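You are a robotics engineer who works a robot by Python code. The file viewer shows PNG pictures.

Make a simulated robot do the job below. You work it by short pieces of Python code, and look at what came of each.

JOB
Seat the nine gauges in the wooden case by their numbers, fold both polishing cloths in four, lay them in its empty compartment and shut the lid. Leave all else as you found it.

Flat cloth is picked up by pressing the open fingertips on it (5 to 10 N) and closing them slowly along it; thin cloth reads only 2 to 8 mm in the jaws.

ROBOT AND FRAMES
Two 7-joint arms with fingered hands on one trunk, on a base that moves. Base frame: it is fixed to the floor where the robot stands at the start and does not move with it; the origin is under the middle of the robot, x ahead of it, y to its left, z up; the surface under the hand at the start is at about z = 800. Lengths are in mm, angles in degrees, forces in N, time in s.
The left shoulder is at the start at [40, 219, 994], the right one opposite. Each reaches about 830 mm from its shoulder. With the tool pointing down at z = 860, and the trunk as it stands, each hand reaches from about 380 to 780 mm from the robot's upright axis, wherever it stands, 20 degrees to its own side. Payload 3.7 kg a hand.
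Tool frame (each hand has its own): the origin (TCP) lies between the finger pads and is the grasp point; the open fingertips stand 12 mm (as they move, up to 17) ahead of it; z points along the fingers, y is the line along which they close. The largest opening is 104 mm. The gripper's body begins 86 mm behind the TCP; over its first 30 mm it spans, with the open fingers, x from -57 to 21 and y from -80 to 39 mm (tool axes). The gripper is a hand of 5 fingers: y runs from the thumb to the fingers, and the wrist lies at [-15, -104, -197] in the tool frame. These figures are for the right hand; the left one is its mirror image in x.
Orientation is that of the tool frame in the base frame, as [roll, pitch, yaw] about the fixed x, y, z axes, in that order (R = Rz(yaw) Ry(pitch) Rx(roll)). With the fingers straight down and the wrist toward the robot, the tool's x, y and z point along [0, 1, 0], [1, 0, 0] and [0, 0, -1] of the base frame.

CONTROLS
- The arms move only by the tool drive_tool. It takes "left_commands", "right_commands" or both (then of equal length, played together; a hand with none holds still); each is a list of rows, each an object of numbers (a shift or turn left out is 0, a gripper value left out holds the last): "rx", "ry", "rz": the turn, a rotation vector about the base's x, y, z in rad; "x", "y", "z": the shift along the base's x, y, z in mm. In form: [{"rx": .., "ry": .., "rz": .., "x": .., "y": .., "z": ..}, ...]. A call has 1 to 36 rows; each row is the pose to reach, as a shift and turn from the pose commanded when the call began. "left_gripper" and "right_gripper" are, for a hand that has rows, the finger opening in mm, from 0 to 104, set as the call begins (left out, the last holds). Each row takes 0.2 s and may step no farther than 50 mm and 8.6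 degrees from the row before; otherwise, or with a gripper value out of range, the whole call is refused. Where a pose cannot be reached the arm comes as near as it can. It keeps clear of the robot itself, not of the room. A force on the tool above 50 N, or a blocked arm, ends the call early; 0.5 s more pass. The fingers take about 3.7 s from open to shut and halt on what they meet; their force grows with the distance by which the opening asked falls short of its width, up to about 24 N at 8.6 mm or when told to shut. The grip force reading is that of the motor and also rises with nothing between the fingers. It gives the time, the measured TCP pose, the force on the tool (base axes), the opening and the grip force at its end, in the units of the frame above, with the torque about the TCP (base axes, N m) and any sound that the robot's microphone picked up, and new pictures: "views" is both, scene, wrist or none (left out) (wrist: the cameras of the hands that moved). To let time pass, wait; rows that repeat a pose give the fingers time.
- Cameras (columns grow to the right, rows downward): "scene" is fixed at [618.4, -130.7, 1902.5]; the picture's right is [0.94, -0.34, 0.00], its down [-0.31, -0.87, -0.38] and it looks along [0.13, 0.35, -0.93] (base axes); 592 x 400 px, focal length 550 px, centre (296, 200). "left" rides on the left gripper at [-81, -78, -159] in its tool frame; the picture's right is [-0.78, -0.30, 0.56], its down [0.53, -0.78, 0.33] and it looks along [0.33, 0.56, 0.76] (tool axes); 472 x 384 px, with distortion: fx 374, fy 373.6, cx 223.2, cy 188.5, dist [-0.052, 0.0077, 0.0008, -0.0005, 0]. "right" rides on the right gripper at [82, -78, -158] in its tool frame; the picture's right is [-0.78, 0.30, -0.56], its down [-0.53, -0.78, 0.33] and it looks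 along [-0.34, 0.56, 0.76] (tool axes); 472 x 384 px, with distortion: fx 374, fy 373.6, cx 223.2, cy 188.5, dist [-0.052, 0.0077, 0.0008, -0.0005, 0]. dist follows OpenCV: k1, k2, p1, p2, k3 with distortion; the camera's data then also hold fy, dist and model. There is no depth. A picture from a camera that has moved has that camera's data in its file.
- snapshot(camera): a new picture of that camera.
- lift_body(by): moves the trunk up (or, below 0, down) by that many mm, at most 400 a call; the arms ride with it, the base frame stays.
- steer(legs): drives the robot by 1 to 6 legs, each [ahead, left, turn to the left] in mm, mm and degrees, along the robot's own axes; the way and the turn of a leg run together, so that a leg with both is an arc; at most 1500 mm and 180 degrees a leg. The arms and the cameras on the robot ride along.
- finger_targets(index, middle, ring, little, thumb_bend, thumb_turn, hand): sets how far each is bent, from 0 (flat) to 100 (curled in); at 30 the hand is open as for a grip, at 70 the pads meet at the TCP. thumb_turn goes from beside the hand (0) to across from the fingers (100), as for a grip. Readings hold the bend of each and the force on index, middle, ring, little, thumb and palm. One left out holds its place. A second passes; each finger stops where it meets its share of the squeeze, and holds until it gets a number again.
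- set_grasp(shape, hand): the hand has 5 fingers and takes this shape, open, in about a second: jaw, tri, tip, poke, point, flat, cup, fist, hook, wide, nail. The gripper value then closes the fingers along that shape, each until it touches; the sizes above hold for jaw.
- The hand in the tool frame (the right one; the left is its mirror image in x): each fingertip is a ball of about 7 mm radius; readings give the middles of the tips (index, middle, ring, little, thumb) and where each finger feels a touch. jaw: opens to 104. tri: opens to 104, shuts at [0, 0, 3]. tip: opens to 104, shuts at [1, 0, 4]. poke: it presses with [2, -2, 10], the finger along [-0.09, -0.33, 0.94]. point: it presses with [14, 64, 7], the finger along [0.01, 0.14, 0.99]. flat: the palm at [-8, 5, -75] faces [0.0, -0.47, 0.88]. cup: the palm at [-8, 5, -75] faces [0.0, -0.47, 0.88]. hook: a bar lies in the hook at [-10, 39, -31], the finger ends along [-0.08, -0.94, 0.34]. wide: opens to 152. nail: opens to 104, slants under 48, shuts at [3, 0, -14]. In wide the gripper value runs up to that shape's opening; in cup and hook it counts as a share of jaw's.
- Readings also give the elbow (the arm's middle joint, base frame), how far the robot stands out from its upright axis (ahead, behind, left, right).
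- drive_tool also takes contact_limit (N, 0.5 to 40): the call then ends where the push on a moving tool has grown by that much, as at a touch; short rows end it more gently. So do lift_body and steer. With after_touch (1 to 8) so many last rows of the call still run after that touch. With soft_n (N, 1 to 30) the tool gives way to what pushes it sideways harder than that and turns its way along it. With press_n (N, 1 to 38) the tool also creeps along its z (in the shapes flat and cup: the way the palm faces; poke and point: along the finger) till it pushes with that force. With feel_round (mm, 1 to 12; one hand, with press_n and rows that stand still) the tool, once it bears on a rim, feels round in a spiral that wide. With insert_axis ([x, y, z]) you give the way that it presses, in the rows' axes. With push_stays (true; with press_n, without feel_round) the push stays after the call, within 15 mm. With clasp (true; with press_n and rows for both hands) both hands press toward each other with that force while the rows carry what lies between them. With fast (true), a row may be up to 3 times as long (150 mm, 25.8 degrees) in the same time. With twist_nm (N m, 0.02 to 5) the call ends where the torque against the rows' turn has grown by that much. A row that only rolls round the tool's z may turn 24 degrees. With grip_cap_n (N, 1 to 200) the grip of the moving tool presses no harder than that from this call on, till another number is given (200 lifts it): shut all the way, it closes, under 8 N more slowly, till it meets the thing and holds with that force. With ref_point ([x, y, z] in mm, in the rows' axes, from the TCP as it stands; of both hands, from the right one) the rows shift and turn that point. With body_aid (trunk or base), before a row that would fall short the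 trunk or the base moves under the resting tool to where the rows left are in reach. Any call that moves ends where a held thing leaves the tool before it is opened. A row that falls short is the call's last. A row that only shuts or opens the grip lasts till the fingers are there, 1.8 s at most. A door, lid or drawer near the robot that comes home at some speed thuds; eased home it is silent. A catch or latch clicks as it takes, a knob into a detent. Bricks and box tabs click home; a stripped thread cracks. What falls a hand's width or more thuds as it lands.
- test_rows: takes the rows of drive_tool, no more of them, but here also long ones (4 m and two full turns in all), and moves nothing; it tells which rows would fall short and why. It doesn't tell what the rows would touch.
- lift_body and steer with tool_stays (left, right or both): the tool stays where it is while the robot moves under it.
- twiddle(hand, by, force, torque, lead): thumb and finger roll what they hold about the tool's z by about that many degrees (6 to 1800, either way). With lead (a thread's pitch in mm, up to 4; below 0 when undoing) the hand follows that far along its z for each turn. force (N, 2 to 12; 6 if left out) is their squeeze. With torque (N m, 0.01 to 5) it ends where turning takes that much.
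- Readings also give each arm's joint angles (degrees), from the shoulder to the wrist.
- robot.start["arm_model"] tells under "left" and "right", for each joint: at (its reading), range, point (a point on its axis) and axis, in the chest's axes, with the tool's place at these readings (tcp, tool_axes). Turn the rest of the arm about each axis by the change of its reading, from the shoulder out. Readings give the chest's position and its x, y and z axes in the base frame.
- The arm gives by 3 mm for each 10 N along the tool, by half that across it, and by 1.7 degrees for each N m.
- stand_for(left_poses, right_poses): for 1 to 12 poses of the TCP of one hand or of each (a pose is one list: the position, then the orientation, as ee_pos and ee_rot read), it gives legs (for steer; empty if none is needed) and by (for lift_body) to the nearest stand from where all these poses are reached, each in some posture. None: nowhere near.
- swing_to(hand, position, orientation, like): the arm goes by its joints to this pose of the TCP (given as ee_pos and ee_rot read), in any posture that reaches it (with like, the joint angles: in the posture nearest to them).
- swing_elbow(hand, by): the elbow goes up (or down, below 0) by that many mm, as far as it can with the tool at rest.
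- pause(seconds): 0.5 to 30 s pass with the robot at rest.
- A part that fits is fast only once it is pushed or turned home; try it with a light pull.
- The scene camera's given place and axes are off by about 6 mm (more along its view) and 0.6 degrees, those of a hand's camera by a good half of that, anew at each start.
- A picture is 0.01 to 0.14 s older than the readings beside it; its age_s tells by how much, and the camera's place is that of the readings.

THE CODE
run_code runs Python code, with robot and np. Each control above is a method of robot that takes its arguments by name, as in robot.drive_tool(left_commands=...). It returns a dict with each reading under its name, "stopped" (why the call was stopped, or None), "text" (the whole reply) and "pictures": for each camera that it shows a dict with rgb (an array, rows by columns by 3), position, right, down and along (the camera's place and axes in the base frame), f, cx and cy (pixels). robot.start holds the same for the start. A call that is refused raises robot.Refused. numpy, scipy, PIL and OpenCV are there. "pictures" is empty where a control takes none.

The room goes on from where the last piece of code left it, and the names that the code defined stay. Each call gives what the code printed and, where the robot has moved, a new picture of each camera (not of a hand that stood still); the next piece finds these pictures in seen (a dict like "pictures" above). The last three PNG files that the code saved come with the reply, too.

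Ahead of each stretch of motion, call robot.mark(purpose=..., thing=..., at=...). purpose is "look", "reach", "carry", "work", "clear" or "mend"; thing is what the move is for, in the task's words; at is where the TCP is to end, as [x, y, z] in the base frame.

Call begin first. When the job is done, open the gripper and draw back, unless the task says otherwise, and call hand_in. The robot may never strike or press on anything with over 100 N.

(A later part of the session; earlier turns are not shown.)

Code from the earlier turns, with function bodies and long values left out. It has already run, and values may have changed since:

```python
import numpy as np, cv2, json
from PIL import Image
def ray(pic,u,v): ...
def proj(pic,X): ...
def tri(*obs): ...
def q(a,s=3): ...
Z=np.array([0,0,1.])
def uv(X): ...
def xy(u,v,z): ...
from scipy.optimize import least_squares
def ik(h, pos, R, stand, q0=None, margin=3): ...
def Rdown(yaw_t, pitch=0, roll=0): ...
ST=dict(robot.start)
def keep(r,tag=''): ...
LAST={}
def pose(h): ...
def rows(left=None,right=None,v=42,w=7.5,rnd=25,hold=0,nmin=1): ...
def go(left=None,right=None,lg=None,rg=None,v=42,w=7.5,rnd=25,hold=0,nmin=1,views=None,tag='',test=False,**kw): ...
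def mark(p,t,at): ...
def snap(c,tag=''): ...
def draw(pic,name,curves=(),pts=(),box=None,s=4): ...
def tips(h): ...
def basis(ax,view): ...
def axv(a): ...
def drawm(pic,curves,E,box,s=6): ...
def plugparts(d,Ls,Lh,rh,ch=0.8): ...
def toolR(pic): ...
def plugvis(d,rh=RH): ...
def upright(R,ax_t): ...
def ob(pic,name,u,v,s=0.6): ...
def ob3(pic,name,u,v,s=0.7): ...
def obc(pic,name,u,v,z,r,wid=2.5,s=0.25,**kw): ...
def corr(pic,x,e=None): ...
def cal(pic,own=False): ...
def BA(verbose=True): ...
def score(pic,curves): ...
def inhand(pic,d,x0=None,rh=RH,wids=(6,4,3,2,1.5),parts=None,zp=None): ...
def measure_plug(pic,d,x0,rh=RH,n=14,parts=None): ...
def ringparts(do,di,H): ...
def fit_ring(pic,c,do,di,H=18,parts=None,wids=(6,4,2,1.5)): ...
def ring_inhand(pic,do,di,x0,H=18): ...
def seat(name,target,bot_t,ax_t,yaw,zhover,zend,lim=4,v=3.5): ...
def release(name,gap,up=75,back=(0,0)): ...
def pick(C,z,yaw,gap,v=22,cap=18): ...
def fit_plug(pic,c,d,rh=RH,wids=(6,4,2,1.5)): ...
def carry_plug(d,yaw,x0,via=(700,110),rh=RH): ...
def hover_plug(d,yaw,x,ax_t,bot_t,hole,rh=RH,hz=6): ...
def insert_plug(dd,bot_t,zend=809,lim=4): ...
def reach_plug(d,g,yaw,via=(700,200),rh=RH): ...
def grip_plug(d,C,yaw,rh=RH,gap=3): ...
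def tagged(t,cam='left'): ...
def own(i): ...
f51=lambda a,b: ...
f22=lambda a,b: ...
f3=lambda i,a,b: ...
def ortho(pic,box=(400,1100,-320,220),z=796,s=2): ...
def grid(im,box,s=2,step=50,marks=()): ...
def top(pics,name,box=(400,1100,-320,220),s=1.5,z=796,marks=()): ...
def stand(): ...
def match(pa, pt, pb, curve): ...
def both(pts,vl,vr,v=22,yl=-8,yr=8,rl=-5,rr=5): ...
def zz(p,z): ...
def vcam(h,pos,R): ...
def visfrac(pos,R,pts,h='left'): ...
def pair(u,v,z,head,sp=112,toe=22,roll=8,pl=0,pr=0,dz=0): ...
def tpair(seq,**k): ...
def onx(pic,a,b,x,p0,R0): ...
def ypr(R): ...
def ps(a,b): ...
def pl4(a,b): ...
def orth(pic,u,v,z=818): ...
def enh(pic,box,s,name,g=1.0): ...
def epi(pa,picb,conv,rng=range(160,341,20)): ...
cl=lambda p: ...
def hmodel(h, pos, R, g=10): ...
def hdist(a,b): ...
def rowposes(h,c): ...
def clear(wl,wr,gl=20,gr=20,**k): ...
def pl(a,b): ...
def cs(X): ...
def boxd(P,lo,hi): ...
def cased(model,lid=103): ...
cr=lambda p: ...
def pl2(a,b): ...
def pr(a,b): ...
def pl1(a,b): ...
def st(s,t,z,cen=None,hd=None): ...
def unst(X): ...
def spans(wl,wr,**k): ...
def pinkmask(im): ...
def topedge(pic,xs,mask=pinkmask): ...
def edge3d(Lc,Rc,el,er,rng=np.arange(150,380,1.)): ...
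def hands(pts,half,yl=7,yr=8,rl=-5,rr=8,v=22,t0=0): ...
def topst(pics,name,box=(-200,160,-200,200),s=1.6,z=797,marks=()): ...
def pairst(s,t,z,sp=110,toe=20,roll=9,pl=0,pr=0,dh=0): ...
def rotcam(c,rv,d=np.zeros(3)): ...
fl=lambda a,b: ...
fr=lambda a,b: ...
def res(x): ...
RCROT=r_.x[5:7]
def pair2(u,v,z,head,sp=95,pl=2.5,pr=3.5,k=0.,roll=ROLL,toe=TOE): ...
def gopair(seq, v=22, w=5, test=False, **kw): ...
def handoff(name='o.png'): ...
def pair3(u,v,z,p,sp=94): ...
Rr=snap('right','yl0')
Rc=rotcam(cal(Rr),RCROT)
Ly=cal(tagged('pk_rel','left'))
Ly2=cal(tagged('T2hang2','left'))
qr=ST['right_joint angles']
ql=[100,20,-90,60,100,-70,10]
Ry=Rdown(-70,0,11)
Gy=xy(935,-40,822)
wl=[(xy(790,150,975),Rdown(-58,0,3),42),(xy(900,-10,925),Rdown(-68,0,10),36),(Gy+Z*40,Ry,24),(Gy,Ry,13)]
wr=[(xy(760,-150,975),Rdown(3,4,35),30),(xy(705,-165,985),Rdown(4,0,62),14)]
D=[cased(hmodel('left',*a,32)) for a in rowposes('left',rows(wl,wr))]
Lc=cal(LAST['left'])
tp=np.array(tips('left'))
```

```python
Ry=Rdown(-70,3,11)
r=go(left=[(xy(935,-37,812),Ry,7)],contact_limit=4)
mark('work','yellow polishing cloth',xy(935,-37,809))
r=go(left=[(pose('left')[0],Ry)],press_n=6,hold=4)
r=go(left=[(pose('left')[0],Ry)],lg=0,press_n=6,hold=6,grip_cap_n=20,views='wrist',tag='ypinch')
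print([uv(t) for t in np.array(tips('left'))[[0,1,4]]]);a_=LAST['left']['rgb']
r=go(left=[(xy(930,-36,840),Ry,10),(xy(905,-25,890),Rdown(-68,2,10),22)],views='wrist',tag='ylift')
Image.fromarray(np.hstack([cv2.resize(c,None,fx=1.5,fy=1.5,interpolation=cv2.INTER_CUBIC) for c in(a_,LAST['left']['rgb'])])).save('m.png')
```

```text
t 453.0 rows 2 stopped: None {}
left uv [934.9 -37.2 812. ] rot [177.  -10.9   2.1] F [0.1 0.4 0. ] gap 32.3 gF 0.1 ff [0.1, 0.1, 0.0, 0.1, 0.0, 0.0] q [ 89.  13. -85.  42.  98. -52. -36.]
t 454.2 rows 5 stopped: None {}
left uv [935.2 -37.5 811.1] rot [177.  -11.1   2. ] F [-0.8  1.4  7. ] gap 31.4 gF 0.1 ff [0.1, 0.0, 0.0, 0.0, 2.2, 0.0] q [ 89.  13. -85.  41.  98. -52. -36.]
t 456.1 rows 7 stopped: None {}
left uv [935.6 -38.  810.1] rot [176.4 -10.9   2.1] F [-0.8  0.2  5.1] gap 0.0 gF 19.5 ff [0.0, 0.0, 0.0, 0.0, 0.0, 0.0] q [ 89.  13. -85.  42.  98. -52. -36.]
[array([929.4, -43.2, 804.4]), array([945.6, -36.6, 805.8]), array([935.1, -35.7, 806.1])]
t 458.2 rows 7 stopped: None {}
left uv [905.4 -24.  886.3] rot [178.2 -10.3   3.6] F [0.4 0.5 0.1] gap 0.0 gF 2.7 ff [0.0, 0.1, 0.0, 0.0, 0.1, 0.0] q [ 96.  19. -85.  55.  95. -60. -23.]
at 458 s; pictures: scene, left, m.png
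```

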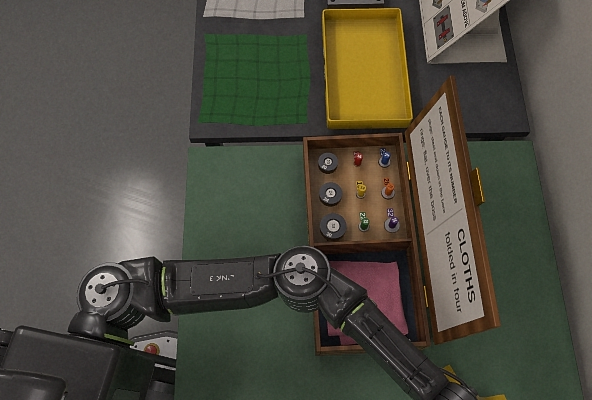

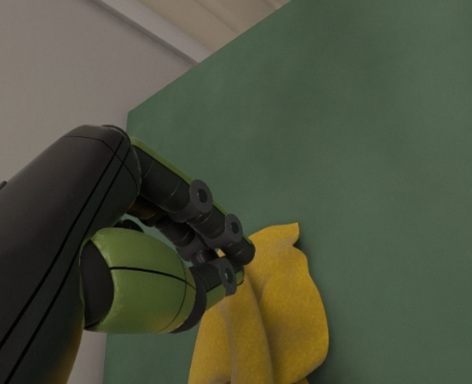

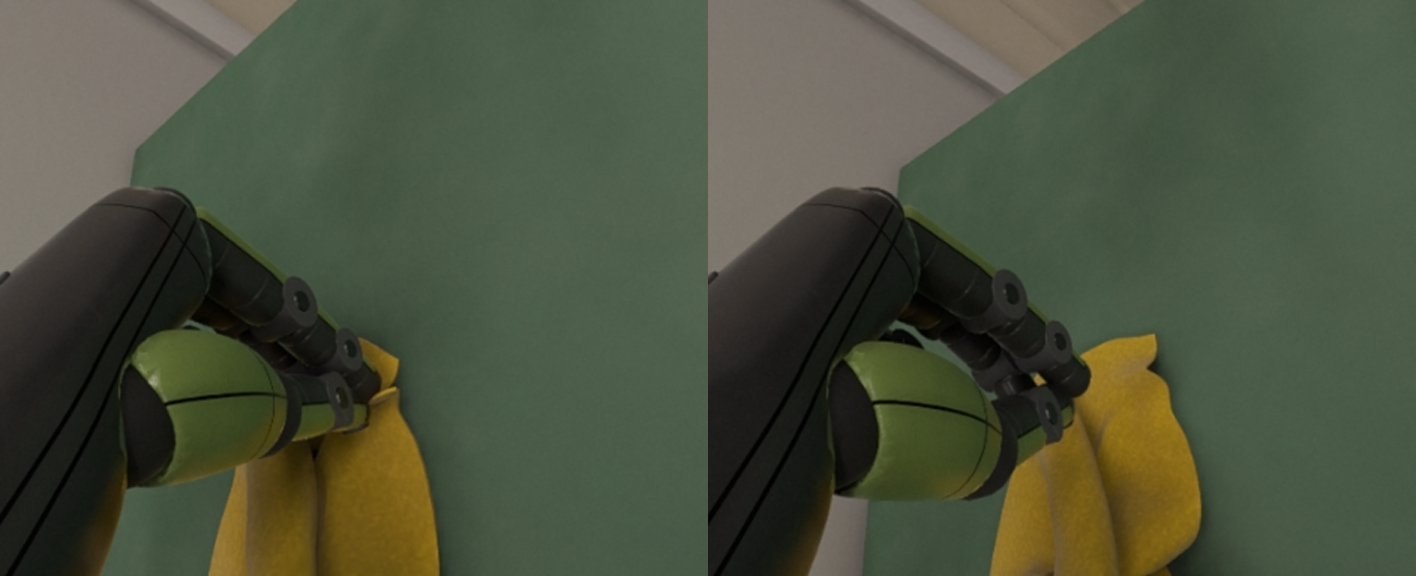

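```python
Lc=cal(snap('left','ymiss'));top([Lc,cal(tagged('ypre','left'))],'t2.png',(870,1020,-100,60),4,z=799)
ql=ST['left_joint angles']
for yaw,roll in [(-70,0),(-70,3),(-60,0),(-60,3),(-50,0),(-40,0)]:
    x,e1_,e2_=ik('left',xy(935,-30,809),Rdown(yaw,0,roll),stand(),ql);print(yaw,roll,x.round(0),round(e1_),round(e2_))
print(stand())
```

```text
-70 0 [ 90.  -1. -76.   8. 105. -67. -54.] 5 1
-70 3 [ 89.   0. -77.  13. 103. -65. -52.] 0 0
-60 0 [ 89.   6. -81.  25. 101. -61. -33.] 0 0
-60 3 [ 89.   9. -83.  32.  98. -58. -28.] 0 0
-50 0 [ 90.  10. -86.  37.  95. -56. -13.] 0 0
-40 0 [ 91.  12. -91.  44.  88. -54.   5.] 0 0
(243.8, -19.8, -31.4, 997.4)
at 458 s; pictures: t2.png
```

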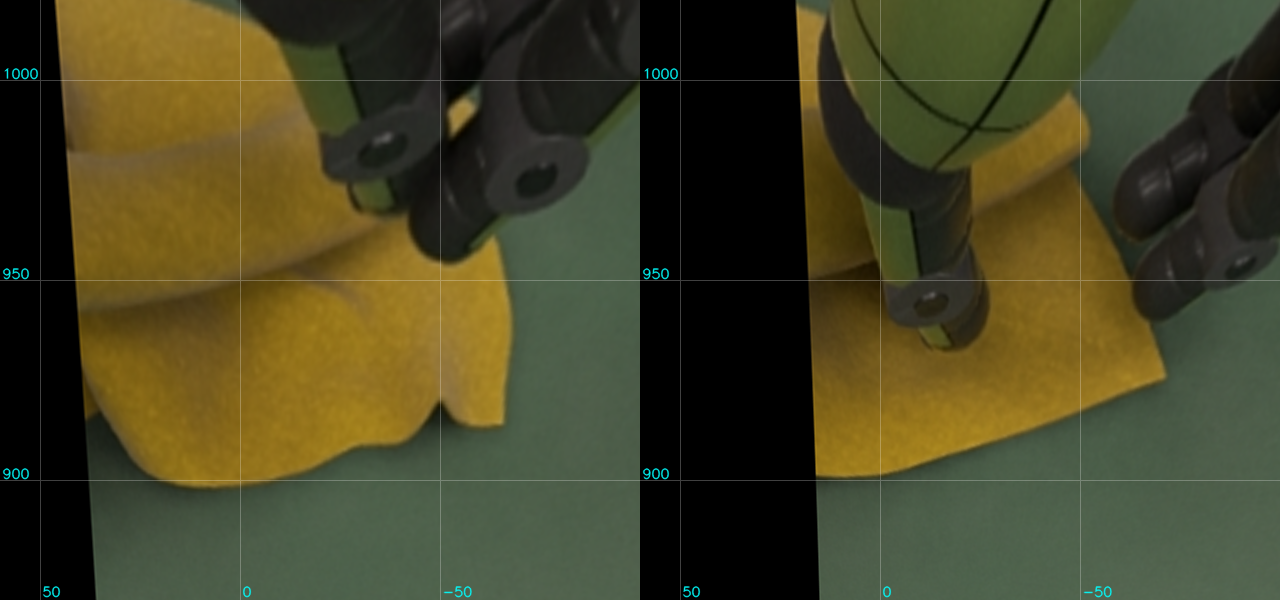

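```python
mark('mend','yellow polishing cloth',xy(929,-33,809))
Ry=Rdown(-66,0,0)
r=go(left=[(xy(926,-32,850),Ry,16),(xy(929,-33,815),Ry,10)],lg=38,views='wrist',tag='ypre2')
Lc=cal(LAST['left']);tp=np.array(tips('left'));print([uv(t) for t in tp[[0,1,4]]])
draw(Lc,'l.png',pts=[proj(Lc,zz(t,797))[0] for t in tp[[0,1,4]]],box=(100,100,400,384),s=3.6)
```

```text
t 460.1 rows 8 stopped: None {}
left uv [929.1 -33.2 814.6] rot [-179.8   -0.1    5.7] F [-0.2  0.4 -0.1] gap 37.6 gF 0.0 ff [0.0, 0.0, 0.1, 0.0, 0.0, 0.0] q [ 89.   5. -78.  22. 102. -64. -40.]
[array([932.7, -61. , 810.8]), array([947.4, -54.1, 810.3]), array([918.1,  -8.9, 811.6])]
at 460 s; pictures: scene, left, l.png
```

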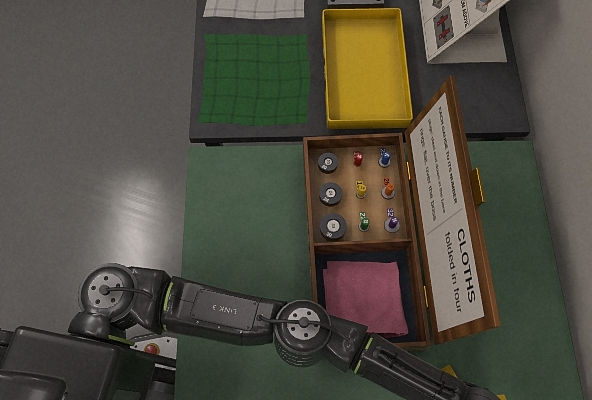

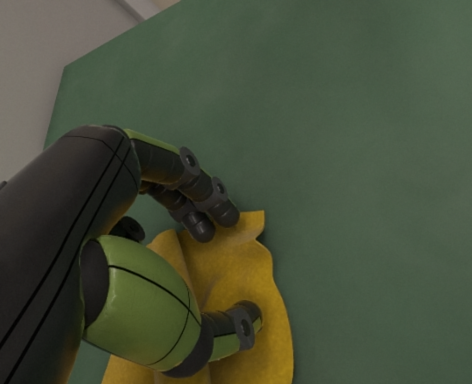

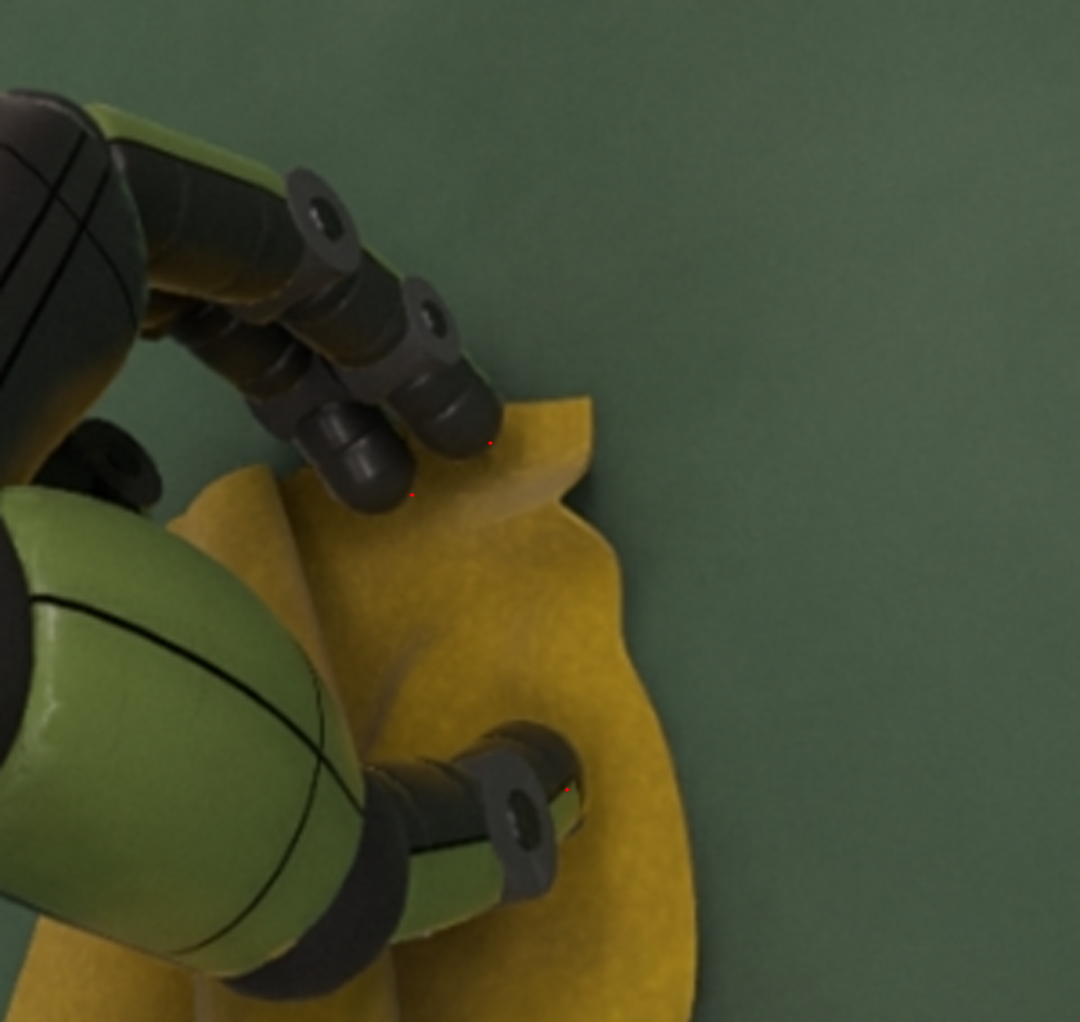

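```python
r=go(left=[(pose('left')[0],Ry)],press_n=6,hold=5)
r=go(left=[(pose('left')[0],Ry)],lg=0,press_n=6,hold=6,grip_cap_n=20,views='wrist',tag='ypinch2')
print([uv(t) for t in np.array(tips('left'))[[0,1,4]]]);print(r['text'][:600])
enh(LAST['left'],(130,150,350,370),4.5,'l.png')
```

```text
t 461.5 rows 6 stopped: None {}
left uv [929.  -33.9 809.6] rot [179.5   0.    5.7] F [-0.3  0.6  6.3] gap 38.0 gF 0.0 ff [0.0, 0.1, 0.0, 0.1, 0.1, 0.1] q [ 89.   5. -78.  22. 102. -63. -41.]
t 463.4 rows 7 stopped: None {}
left uv [929.7 -33.9 810.2] rot [-179.9    0.2    5.1] F [0.1 0.6 5.9] gap 0.0 gF 19.7 ff [0.0, 0.0, 0.0, 0.0, 0.1, 0.1] q [ 89.   2. -77.  17. 102. -65. -44.]
[array([921.5, -39.5, 806.3]), array([938.4, -32. , 806.1]), array([924.2, -21.8, 806.3])]
time: 463.4
left_ee_pos: [870.9, -327.1, 810.2]
left_ee_rot: [-179.9, 0.2, 5.1]
left_wrist_force: [0.1, 0.6, 5.9]
left_mean force: [0.03, -0.04, 6.36]
left_torque: [-0.09, -0.02, 0.01]
left_finger_gap: 0.0
left_finger_force: 19.7
left_shape: tri
left_bend: [70.0, 71.0, 95.0, 97.0, 70.0, 100.0]
left_finger forces: [0.0, 0.0, 0.0, 0.0, 0.1, 0.1]
left_fingertips: [[-9.8, 1.9, 3.9], [8.7, 1.8, 4.1], [25.2, -7.9, -54.6], [36.5, -9.3, -62.0], [-0.2, -13.2, 3.9]]
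left_joint angles: [89.2, 2.5, -77.4, 17.3, 102.5, -64.8, -43.8]
left_elbow: [659.0, -23.2, 998.0]
right_ee_pos: [615.9, -380.5, 984.5]
rig
at 464 s; pictures: scene, left, l.png
```

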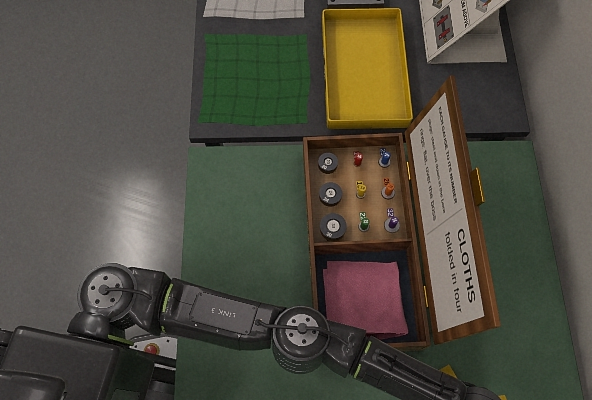

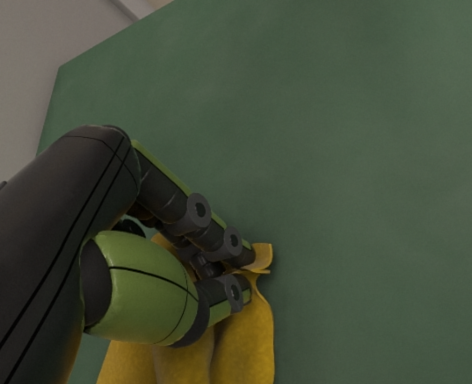

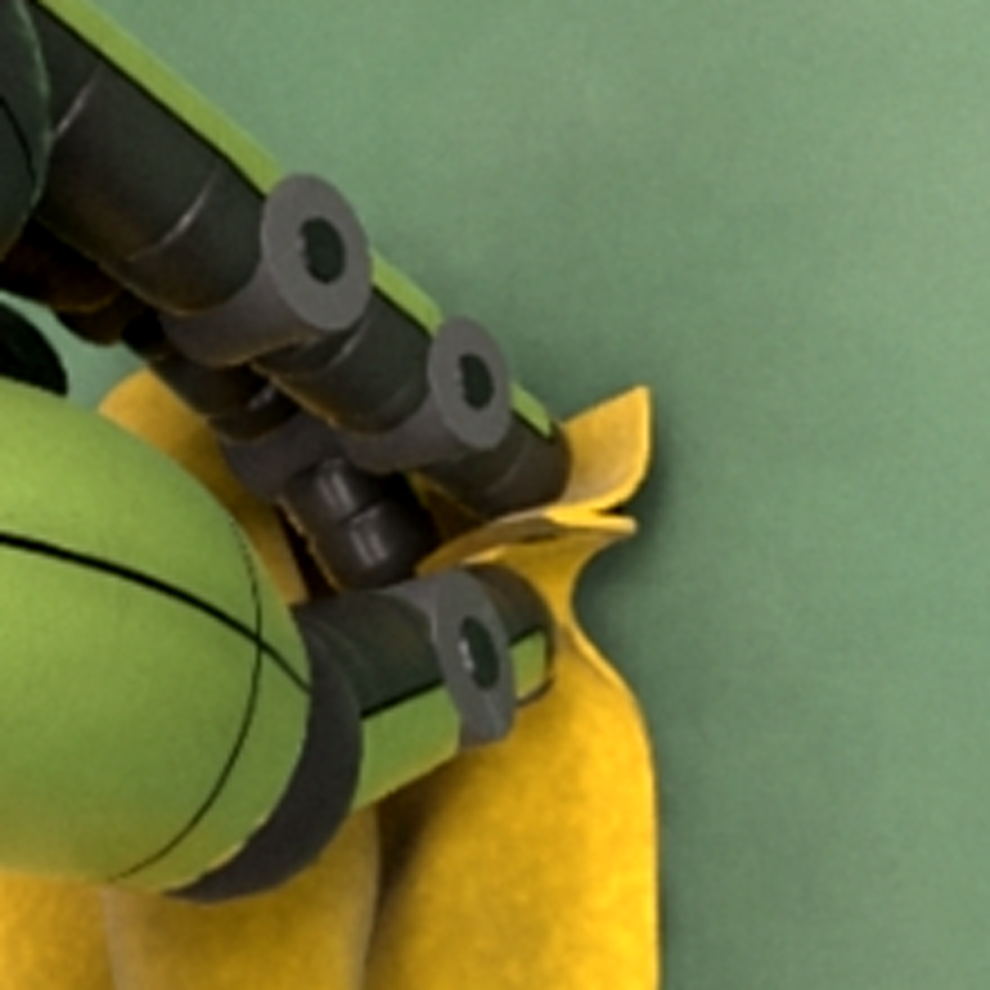

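```python
mark('work','yellow polishing cloth',xy(745,25,1195))
r=go(left=[(xy(924,-32,838),Ry,9),(xy(900,-22,885),Rdown(-60,0,0),20)],views='wrist',tag='ylift2')
```

```text
t 466.0 rows 7 stopped: None {}
left uv [899.3 -21.4 881.3] rot [-179.7    0.2   11.8] F [-0.2  0.6 -0.2] gap 0.0 gF 20.3 ff [0.1, 0.0, 0.0, 0.0, 0.0, 0.0] q [ 94.  17. -80.  49.  95. -66. -16.]
at 466 s; pictures: scene, left
```

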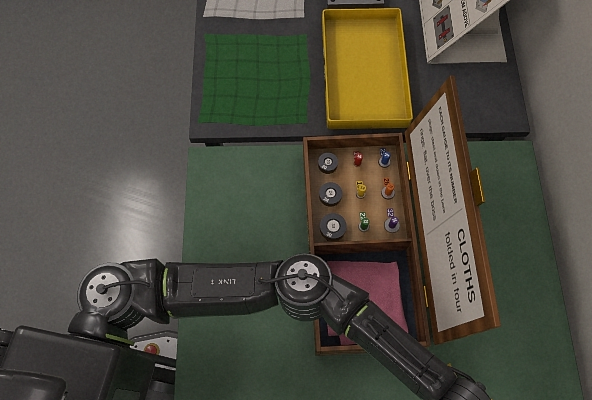

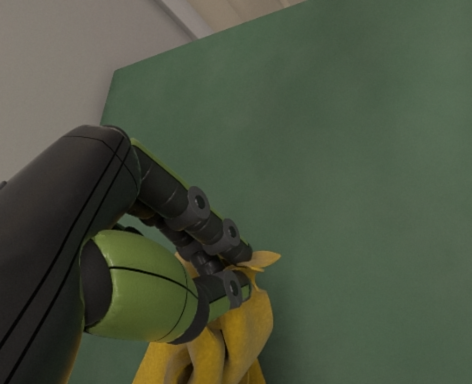

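```python
wl=[(xy(850,15,1030),Rdown(-35,0,0),30),(xy(775,22,1165),Rdown(-3,0,0),28),(xy(742,15,1195),Rdown(8,0,0),18)]
go(left=wl,test=True);clear(wl,None,0,30)
r=go(left=wl,views='wrist',tag='yhang',hold=2)
```

```text
every row is in reach
left fingertips at the last pose, as now bent (base frame): [[711.0, -229.0, 1191.0], [712.0, -212.0, 1192.0], [709.0, -195.0, 1261.0], [710.0, -184.0, 1266.0], [697.0, -219.0, 1191.0]]
hand gap min (np.float64(160.7), 29, 0) rows 15
t 469.7 rows 17 stopped: None {}
left uv [ 741.9   14.8 1195.4] rot [179.7  -0.4  79.6] F [ 0.1  0.8 -0.4] gap 0.0 gF 20.4 ff [0.1, 0.0, 0.1, 0.1, 0.0, 0.0] q [ 138.    8.  -89.   54.   89. -109.   61.]
at 470 s; pictures: scene, left
```

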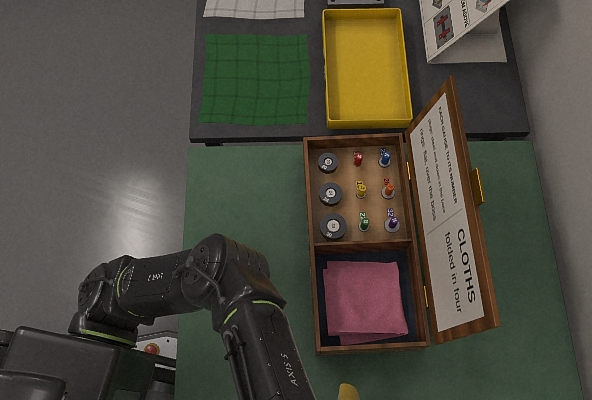

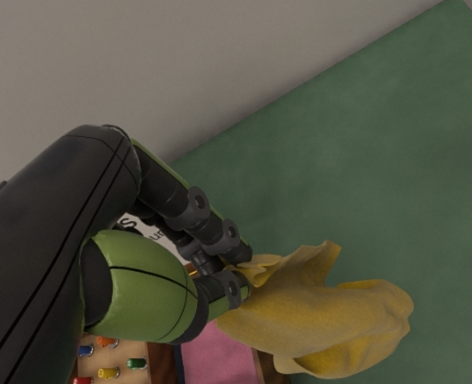

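```python
L=snap('left','yhang2');Rr=snap('right','yhang2');Lc=cal(L);Rc=rotcam(cal(Rr),RCROT)
enh(L,(200,200,472,384),4.2,'l.png');enh(Rr,(0,40,230,384),3.2,'r.png')
```

```text
at 472 s; pictures: l.png, r.png
```

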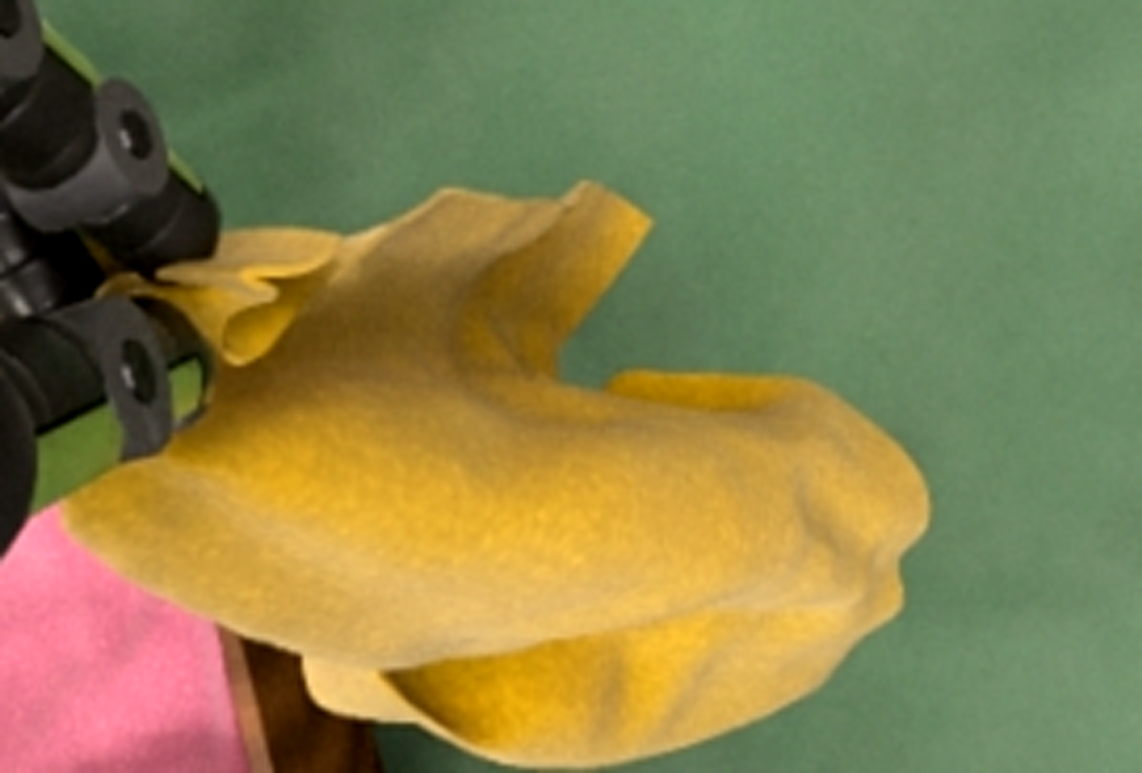

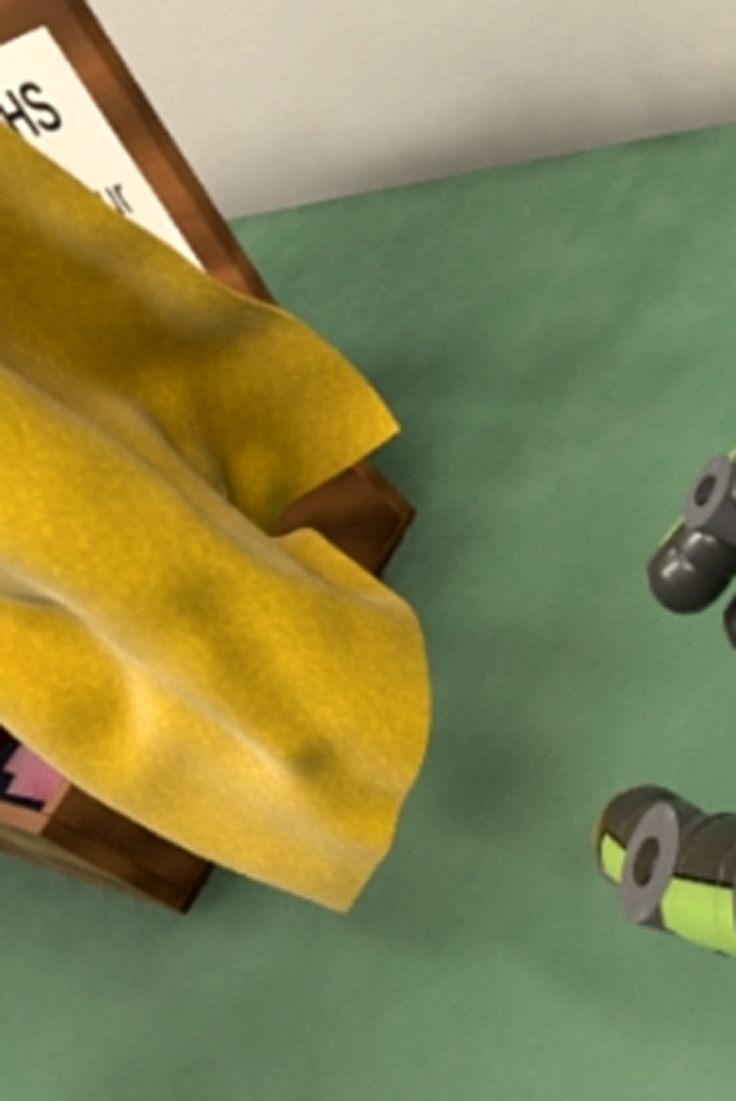

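```python
def pl(a,b): return (Lc,200+q(a,4.2),200+q(b,4.2))
def pr(a,b): return (Rc,q(a,3.2),40+q(b,3.2))
P=np.mean(np.array(tips('left'))[[0,1,4]],0)
for n,a,b in [('corner',(652,222),(400,430)),('kink',(585,182),(290,312)),('e2',(560,350),(275,520)),('bottom',(902,600),(345,910)),('lobe',(610,380),(310,530))]:
    X,e=tri(pl(*a),pr(*b));print(n,uv(X),e,round(np.linalg.norm(X-P)))
```

```text
corner [795.7  -2.2 947.8] [0.3, 0.3] 251
kink [795.5  -0.9 997.6] [0.3, 0.3] 203
e2 [769.3  34.  943.1] [4.8, 4.8] 251
bottom [687.  -13.3 885.8] [12.9, 12.9] 312
lobe [764.5  24.  937.8] [0.6, 0.6] 255
at 472 s; pictures: none, as the robot has not moved
```

```python
mark('reach','yellow polishing cloth',xy(755,-12,962))
wl=[(xy(722,15,1195),Rdown(-26,0,0))];wr=[(xy(752,-105,975),Rdown(2,0,72))]
go(left=wl,right=wr,v=10,w=3.5,test=True)
r=go(left=wl,right=wr,v=10,w=3.5,hold=3,views='wrist',tag='yside')
keep(robot.pause(seconds=2))
L=snap('left','yside2');Rr=snap('right','yside2');Lc=cal(L);Rc=rotcam(cal(Rr),RCROT)
enh(L,(200,170,472,384),4.2,'l.png');enh(Rr,(0,60,280,384),3.2,'r.png')
```

```text
every row is in reach
left fingertips at the last pose, as now bent (base frame): [[687.0, -222.0, 1190.0], [698.0, -209.0, 1190.0], [705.0, -193.0, 1260.0], [712.0, -185.0, 1265.0], [682.0, -206.0, 1190.0]]
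right fingertips at the last pose, as now bent (base frame): [[702.0, -338.0, 982.0], [701.0, -343.0, 966.0], [656.0, -394.0, 969.0], [652.0, -403.0, 960.0], [658.0, -329.0, 974.0]]
t 474.7 rows 14 stopped: None {}
left uv [ 721.8   15.3 1194.9] rot [-179.6    0.1   45.3] F [-0.2  0.4  0. ] gap 0.0 gF 19.5 ff [0.0, 0.0, 0.0, 0.0, 0.0, 0.0] q [134.  18. -79.  64.  96. -99.  37.]
right uv [ 751.4 -104.8  974.8] rot [-179.7  -71.9   73.6] F [-0.5 -0.6  0. ] gap 29.0 gF 0.1 ff [0.0, 0.1, 0.1, 0.0, 0.0, 0.1] q [  78.   47.  -67.   92.  -58.   37. -142.]
at 477 s; pictures: scene, right, left, l.png, r.png
```

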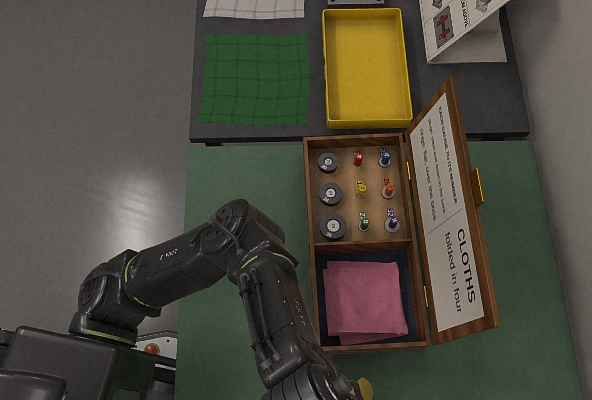

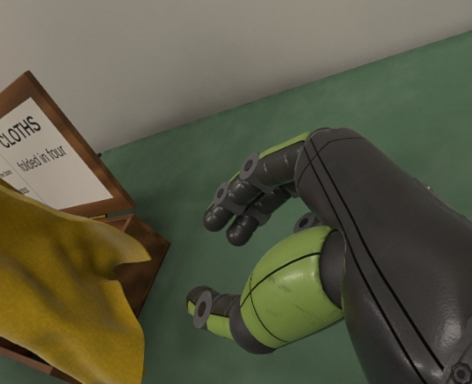

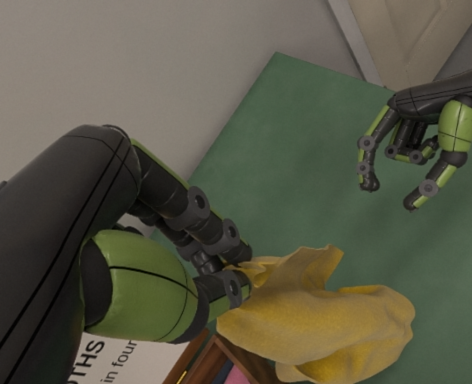

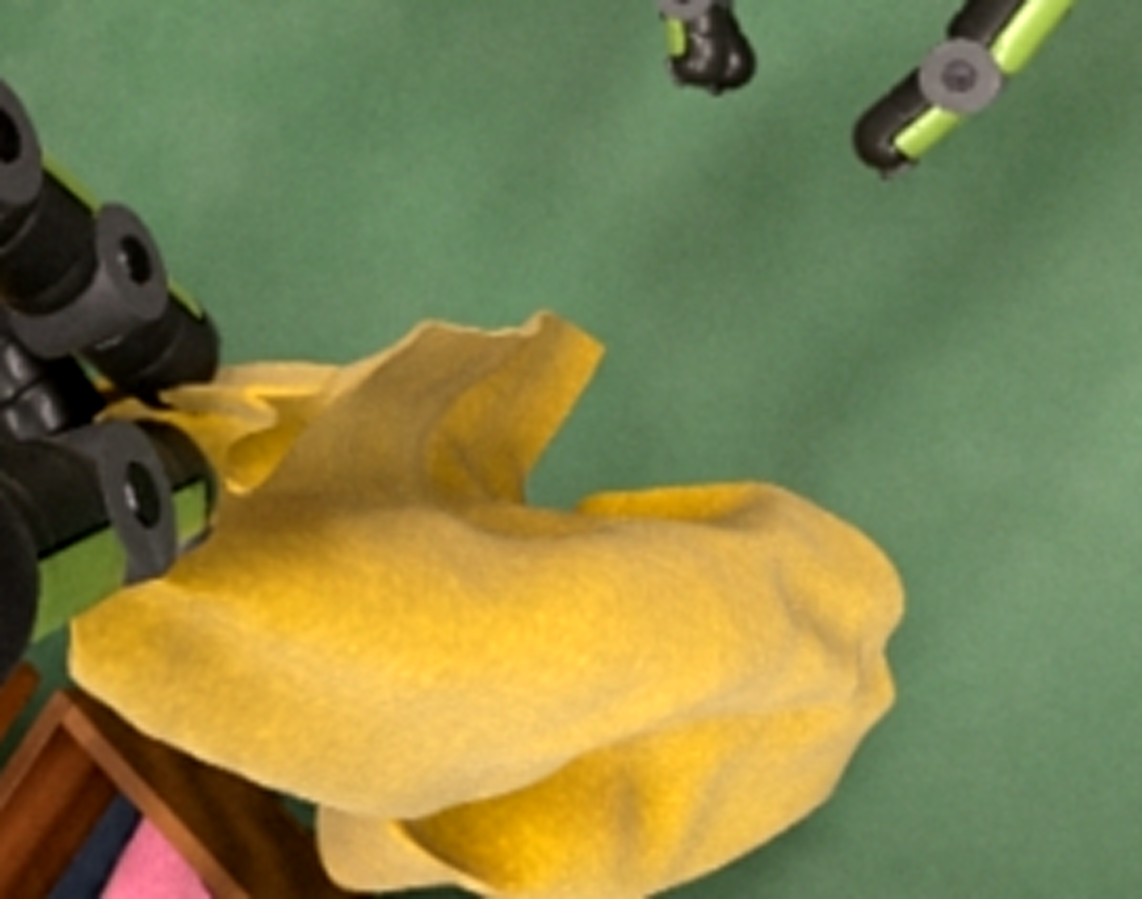

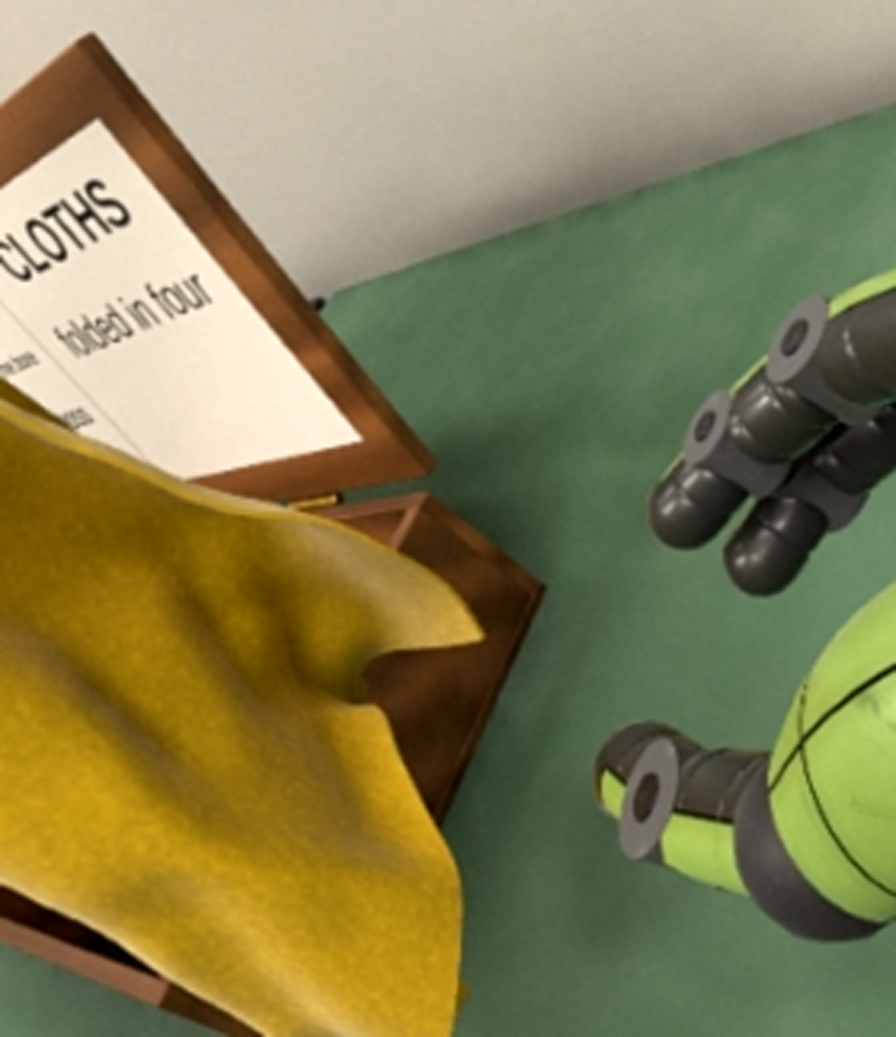

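```python
L=snap('left','yside3');Rr=snap('right','yside3');Lc=cal(L);Rc=rotcam(cal(Rr),RCROT)
tr=np.array(tips('right'))[[0,1,4]]
a_=draw(Lc,None,pts=[proj(Lc,t)[0] for t in tr],box=(290,160,440,310),s=4.6);b_=draw(Rc,None,pts=[proj(Rc,t)[0] for t in tr],box=(70,180,220,330),s=4.6)
Image.fromarray(np.hstack([a_,b_])).save('m.png')
```

```text
at 477 s; pictures: m.png
```

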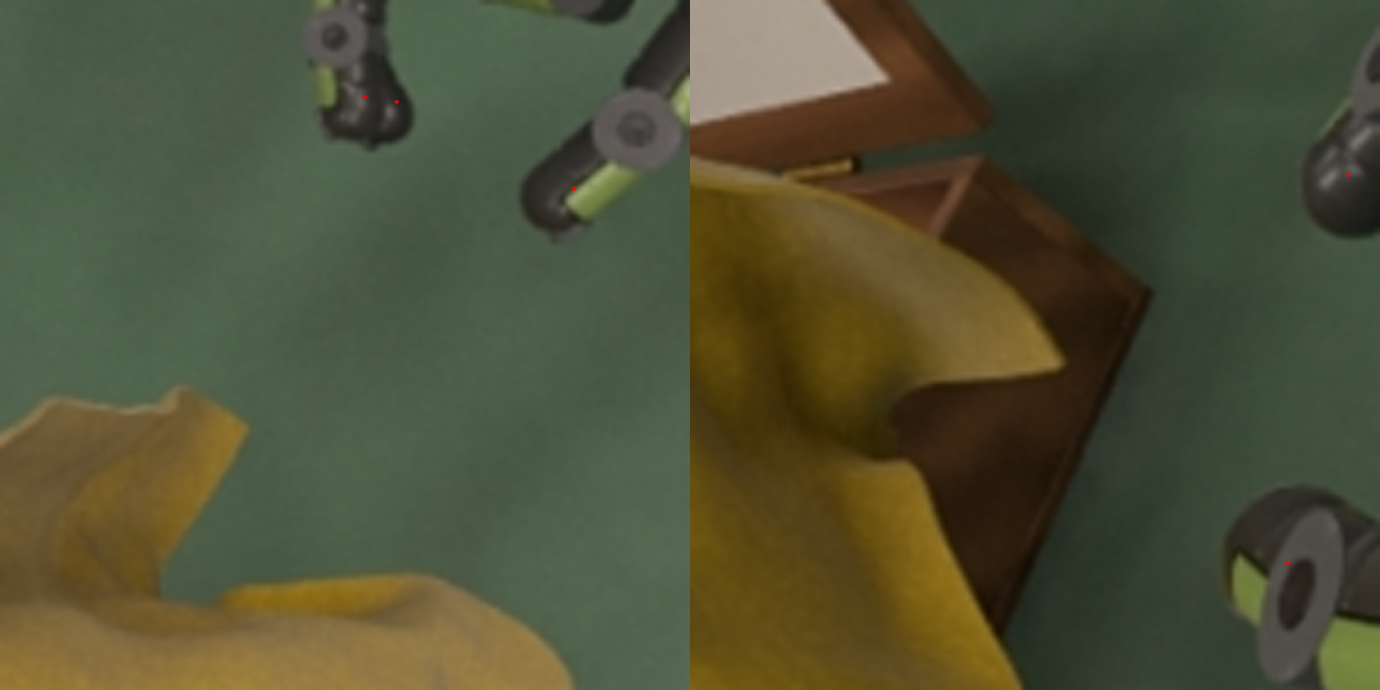

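```python
f1=lambda a,b:(290+q(a,4.6),160+q(b,4.6));f2=lambda a,b:(70+q(a-690,4.6),180+q(b,4.6))
ob=np.array([f1(347,112),f1(382,116),f1(553,200)])
r_=least_squares(lambda d:np.r_[(proj(Lc,tr+d)-ob).ravel(),0.15*d],np.zeros(3));dl=r_.x;print('delta',uv(dl),r_.fun.round(1))
Ls=dict(Lc);Ls['position']=Lc['position']-dl
out={}
for n,a,b in [('corner',(249,428),(1065,367)),('kink',(183,387),(880,208)),('e2',(162,575),(900,400)),('lobe',(218,600),(915,462))]:
    X,e=tri((Ls,)+f1(*a),(Rc,)+f2(*b));out[n]=X;print(n,uv(X),e)
o,d=ray(Rc,*f2(1000,283))
for t in range(200,290,10):print(uv(o+d*t).round(0),((proj(Ls,o+d*t)[0]-[290,160]+.5)*4.6).round(0))
```

```text
delta [ 2.2  4.1 -2.3] [ 0.2 -0.3 -0.4 -0.2  0.3  0.5  0.5  0.5 -0.3]
corner [759.9 -26.2 955.9] [0.7, 0.7]
kink [762.2 -25.9 996.2] [0.6, 0.6]
e2 [755.2  13.6 955.1] [0.8, 0.8]
lobe [745.5  10.7 948.4] [1.1, 1.1]
[ 744.  -76. 1005.] [381. 224.]
[ 747.  -68. 1000.] [350. 255.]
[751. -60. 995.] [321. 284.]
[754. -52. 990.] [293. 313.]
[757. -44. 985.] [266. 340.]
[761. -36. 980.] [239. 367.]
[764. -28. 975.] [214. 392.]
[767. -20. 970.] [189. 417.]
[771. -13. 965.] [165. 441.]
at 477 s; pictures: none, as the robot has not moved
```

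```python
Rg=Rdown(4,0,76);G=xy(762,-12,971)
wr=[(xy(763,-55,976),Rg,16),(G,Rg,11)]
go(right=wr,rnd=10,test=True)
r=go(right=wr,rnd=10,views='wrist',tag='yat')
enh(LAST['right'],(90,130,350,384),4,'r.png');L=snap('left','yat');enh(L,(270,190,430,340),6,'l.png')
```

```text
every row is in reach
right fingertips at the last pose, as now bent (base frame): [[742.0, -254.0, 978.0], [741.0, -258.0, 962.0], [697.0, -309.0, 961.0], [694.0, -318.0, 952.0], [697.0, -245.0, 971.0]]
t 479.3 rows 9 stopped: None {}
right uv [762.6 -11.9 971.4] rot [180.  -76.2  75.2] F [-0.3 -0.6 -0.1] gap 29.0 gF 0.1 ff [0.1, 0.1, 0.0, 0.1, 0.0, 0.1] q [  81.   37.  -75.   94.  -63.   25. -132.]
at 479 s; pictures: scene, right, r.png, l.png
```

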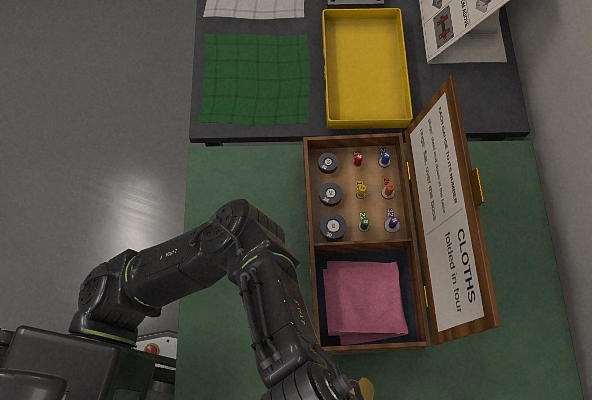

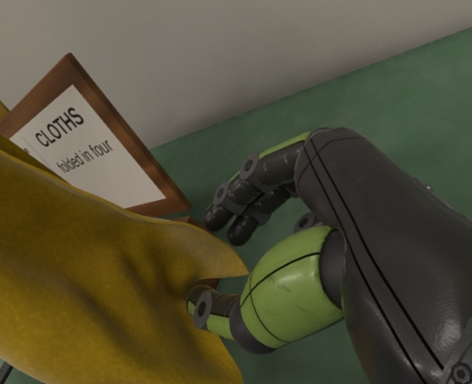

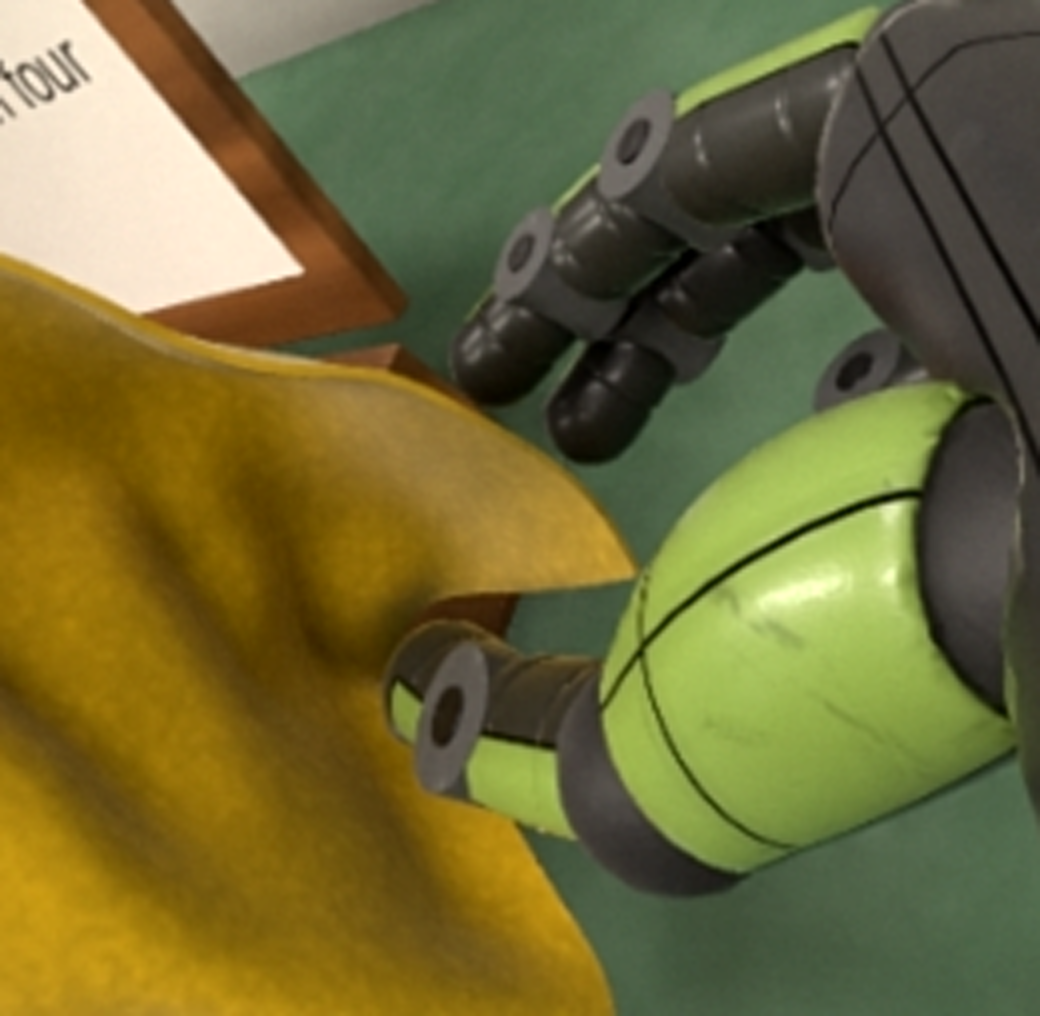

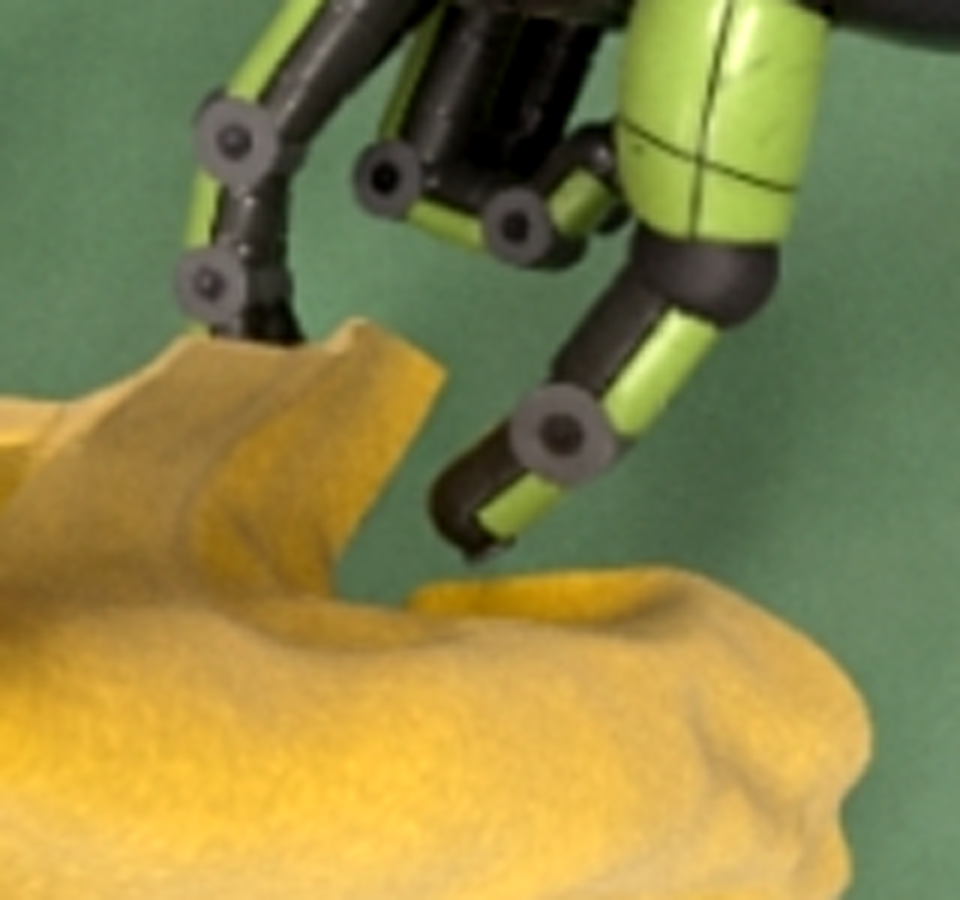

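```python
r=go(right=[pose('right')],rg=0,grip_cap_n=20,hold=2,views='wrist',tag='ypinchR')
enh(LAST['right'],(90,130,350,384),3,'r.png')
seq=[((xy(728,62,1160),Rdown(-18,0,-15)),(xy(757,-85,1010),Rdown(5,0,62))),
     ((xy(735,85,1095),Rdown(-10,0,-35)),(xy(748,-132,1095),Rdown(6,2,38))),
     ((xy(742,45,1025),Rdown(-6,0,-52)),(xy(738,-135,1160),Rdown(8,4,18))),
     ((xy(748,-25,985),Rdown(-5,0,-60)),(xy(735,-135,1180),Rdown(8,5,12)))]
gopair(seq,v=26,w=6,test=True)
```

```text
t 482.4 rows 3 stopped: None {}
right uv [762.5 -12.1 971.3] rot [-179.9  -76.2   75.2] F [-0.4 -0.5  0.1] gap 0.0 gF 19.6 ff [0.0, 0.0, 0.1, 0.0, 0.0, 0.0] q [  81.   37.  -75.   94.  -63.   25. -132.]
rows 16 span [223, 214, 208, 206, 202, 198, 201, 207, 209, 210, 214, 220, 220, 220, 222, 224]
hand gap (np.float64(168.8), 0, 0)
left {'back': (168, 11), 'front': (144, 28), 'right': (142, 26), 'div': (246, 28), 'gauges': (250, 28), 'lid': (131, 11), 'table': (168,)}
right {'back': (235, 1), 'front': (230, 18), 'right': (214, 1), 'div': (406, 1), 'gauges': (412, 1), 'lid': (231, 0), 'table': (142,)}
every row is in reach
at 483 s; pictures: scene, right, r.png
```

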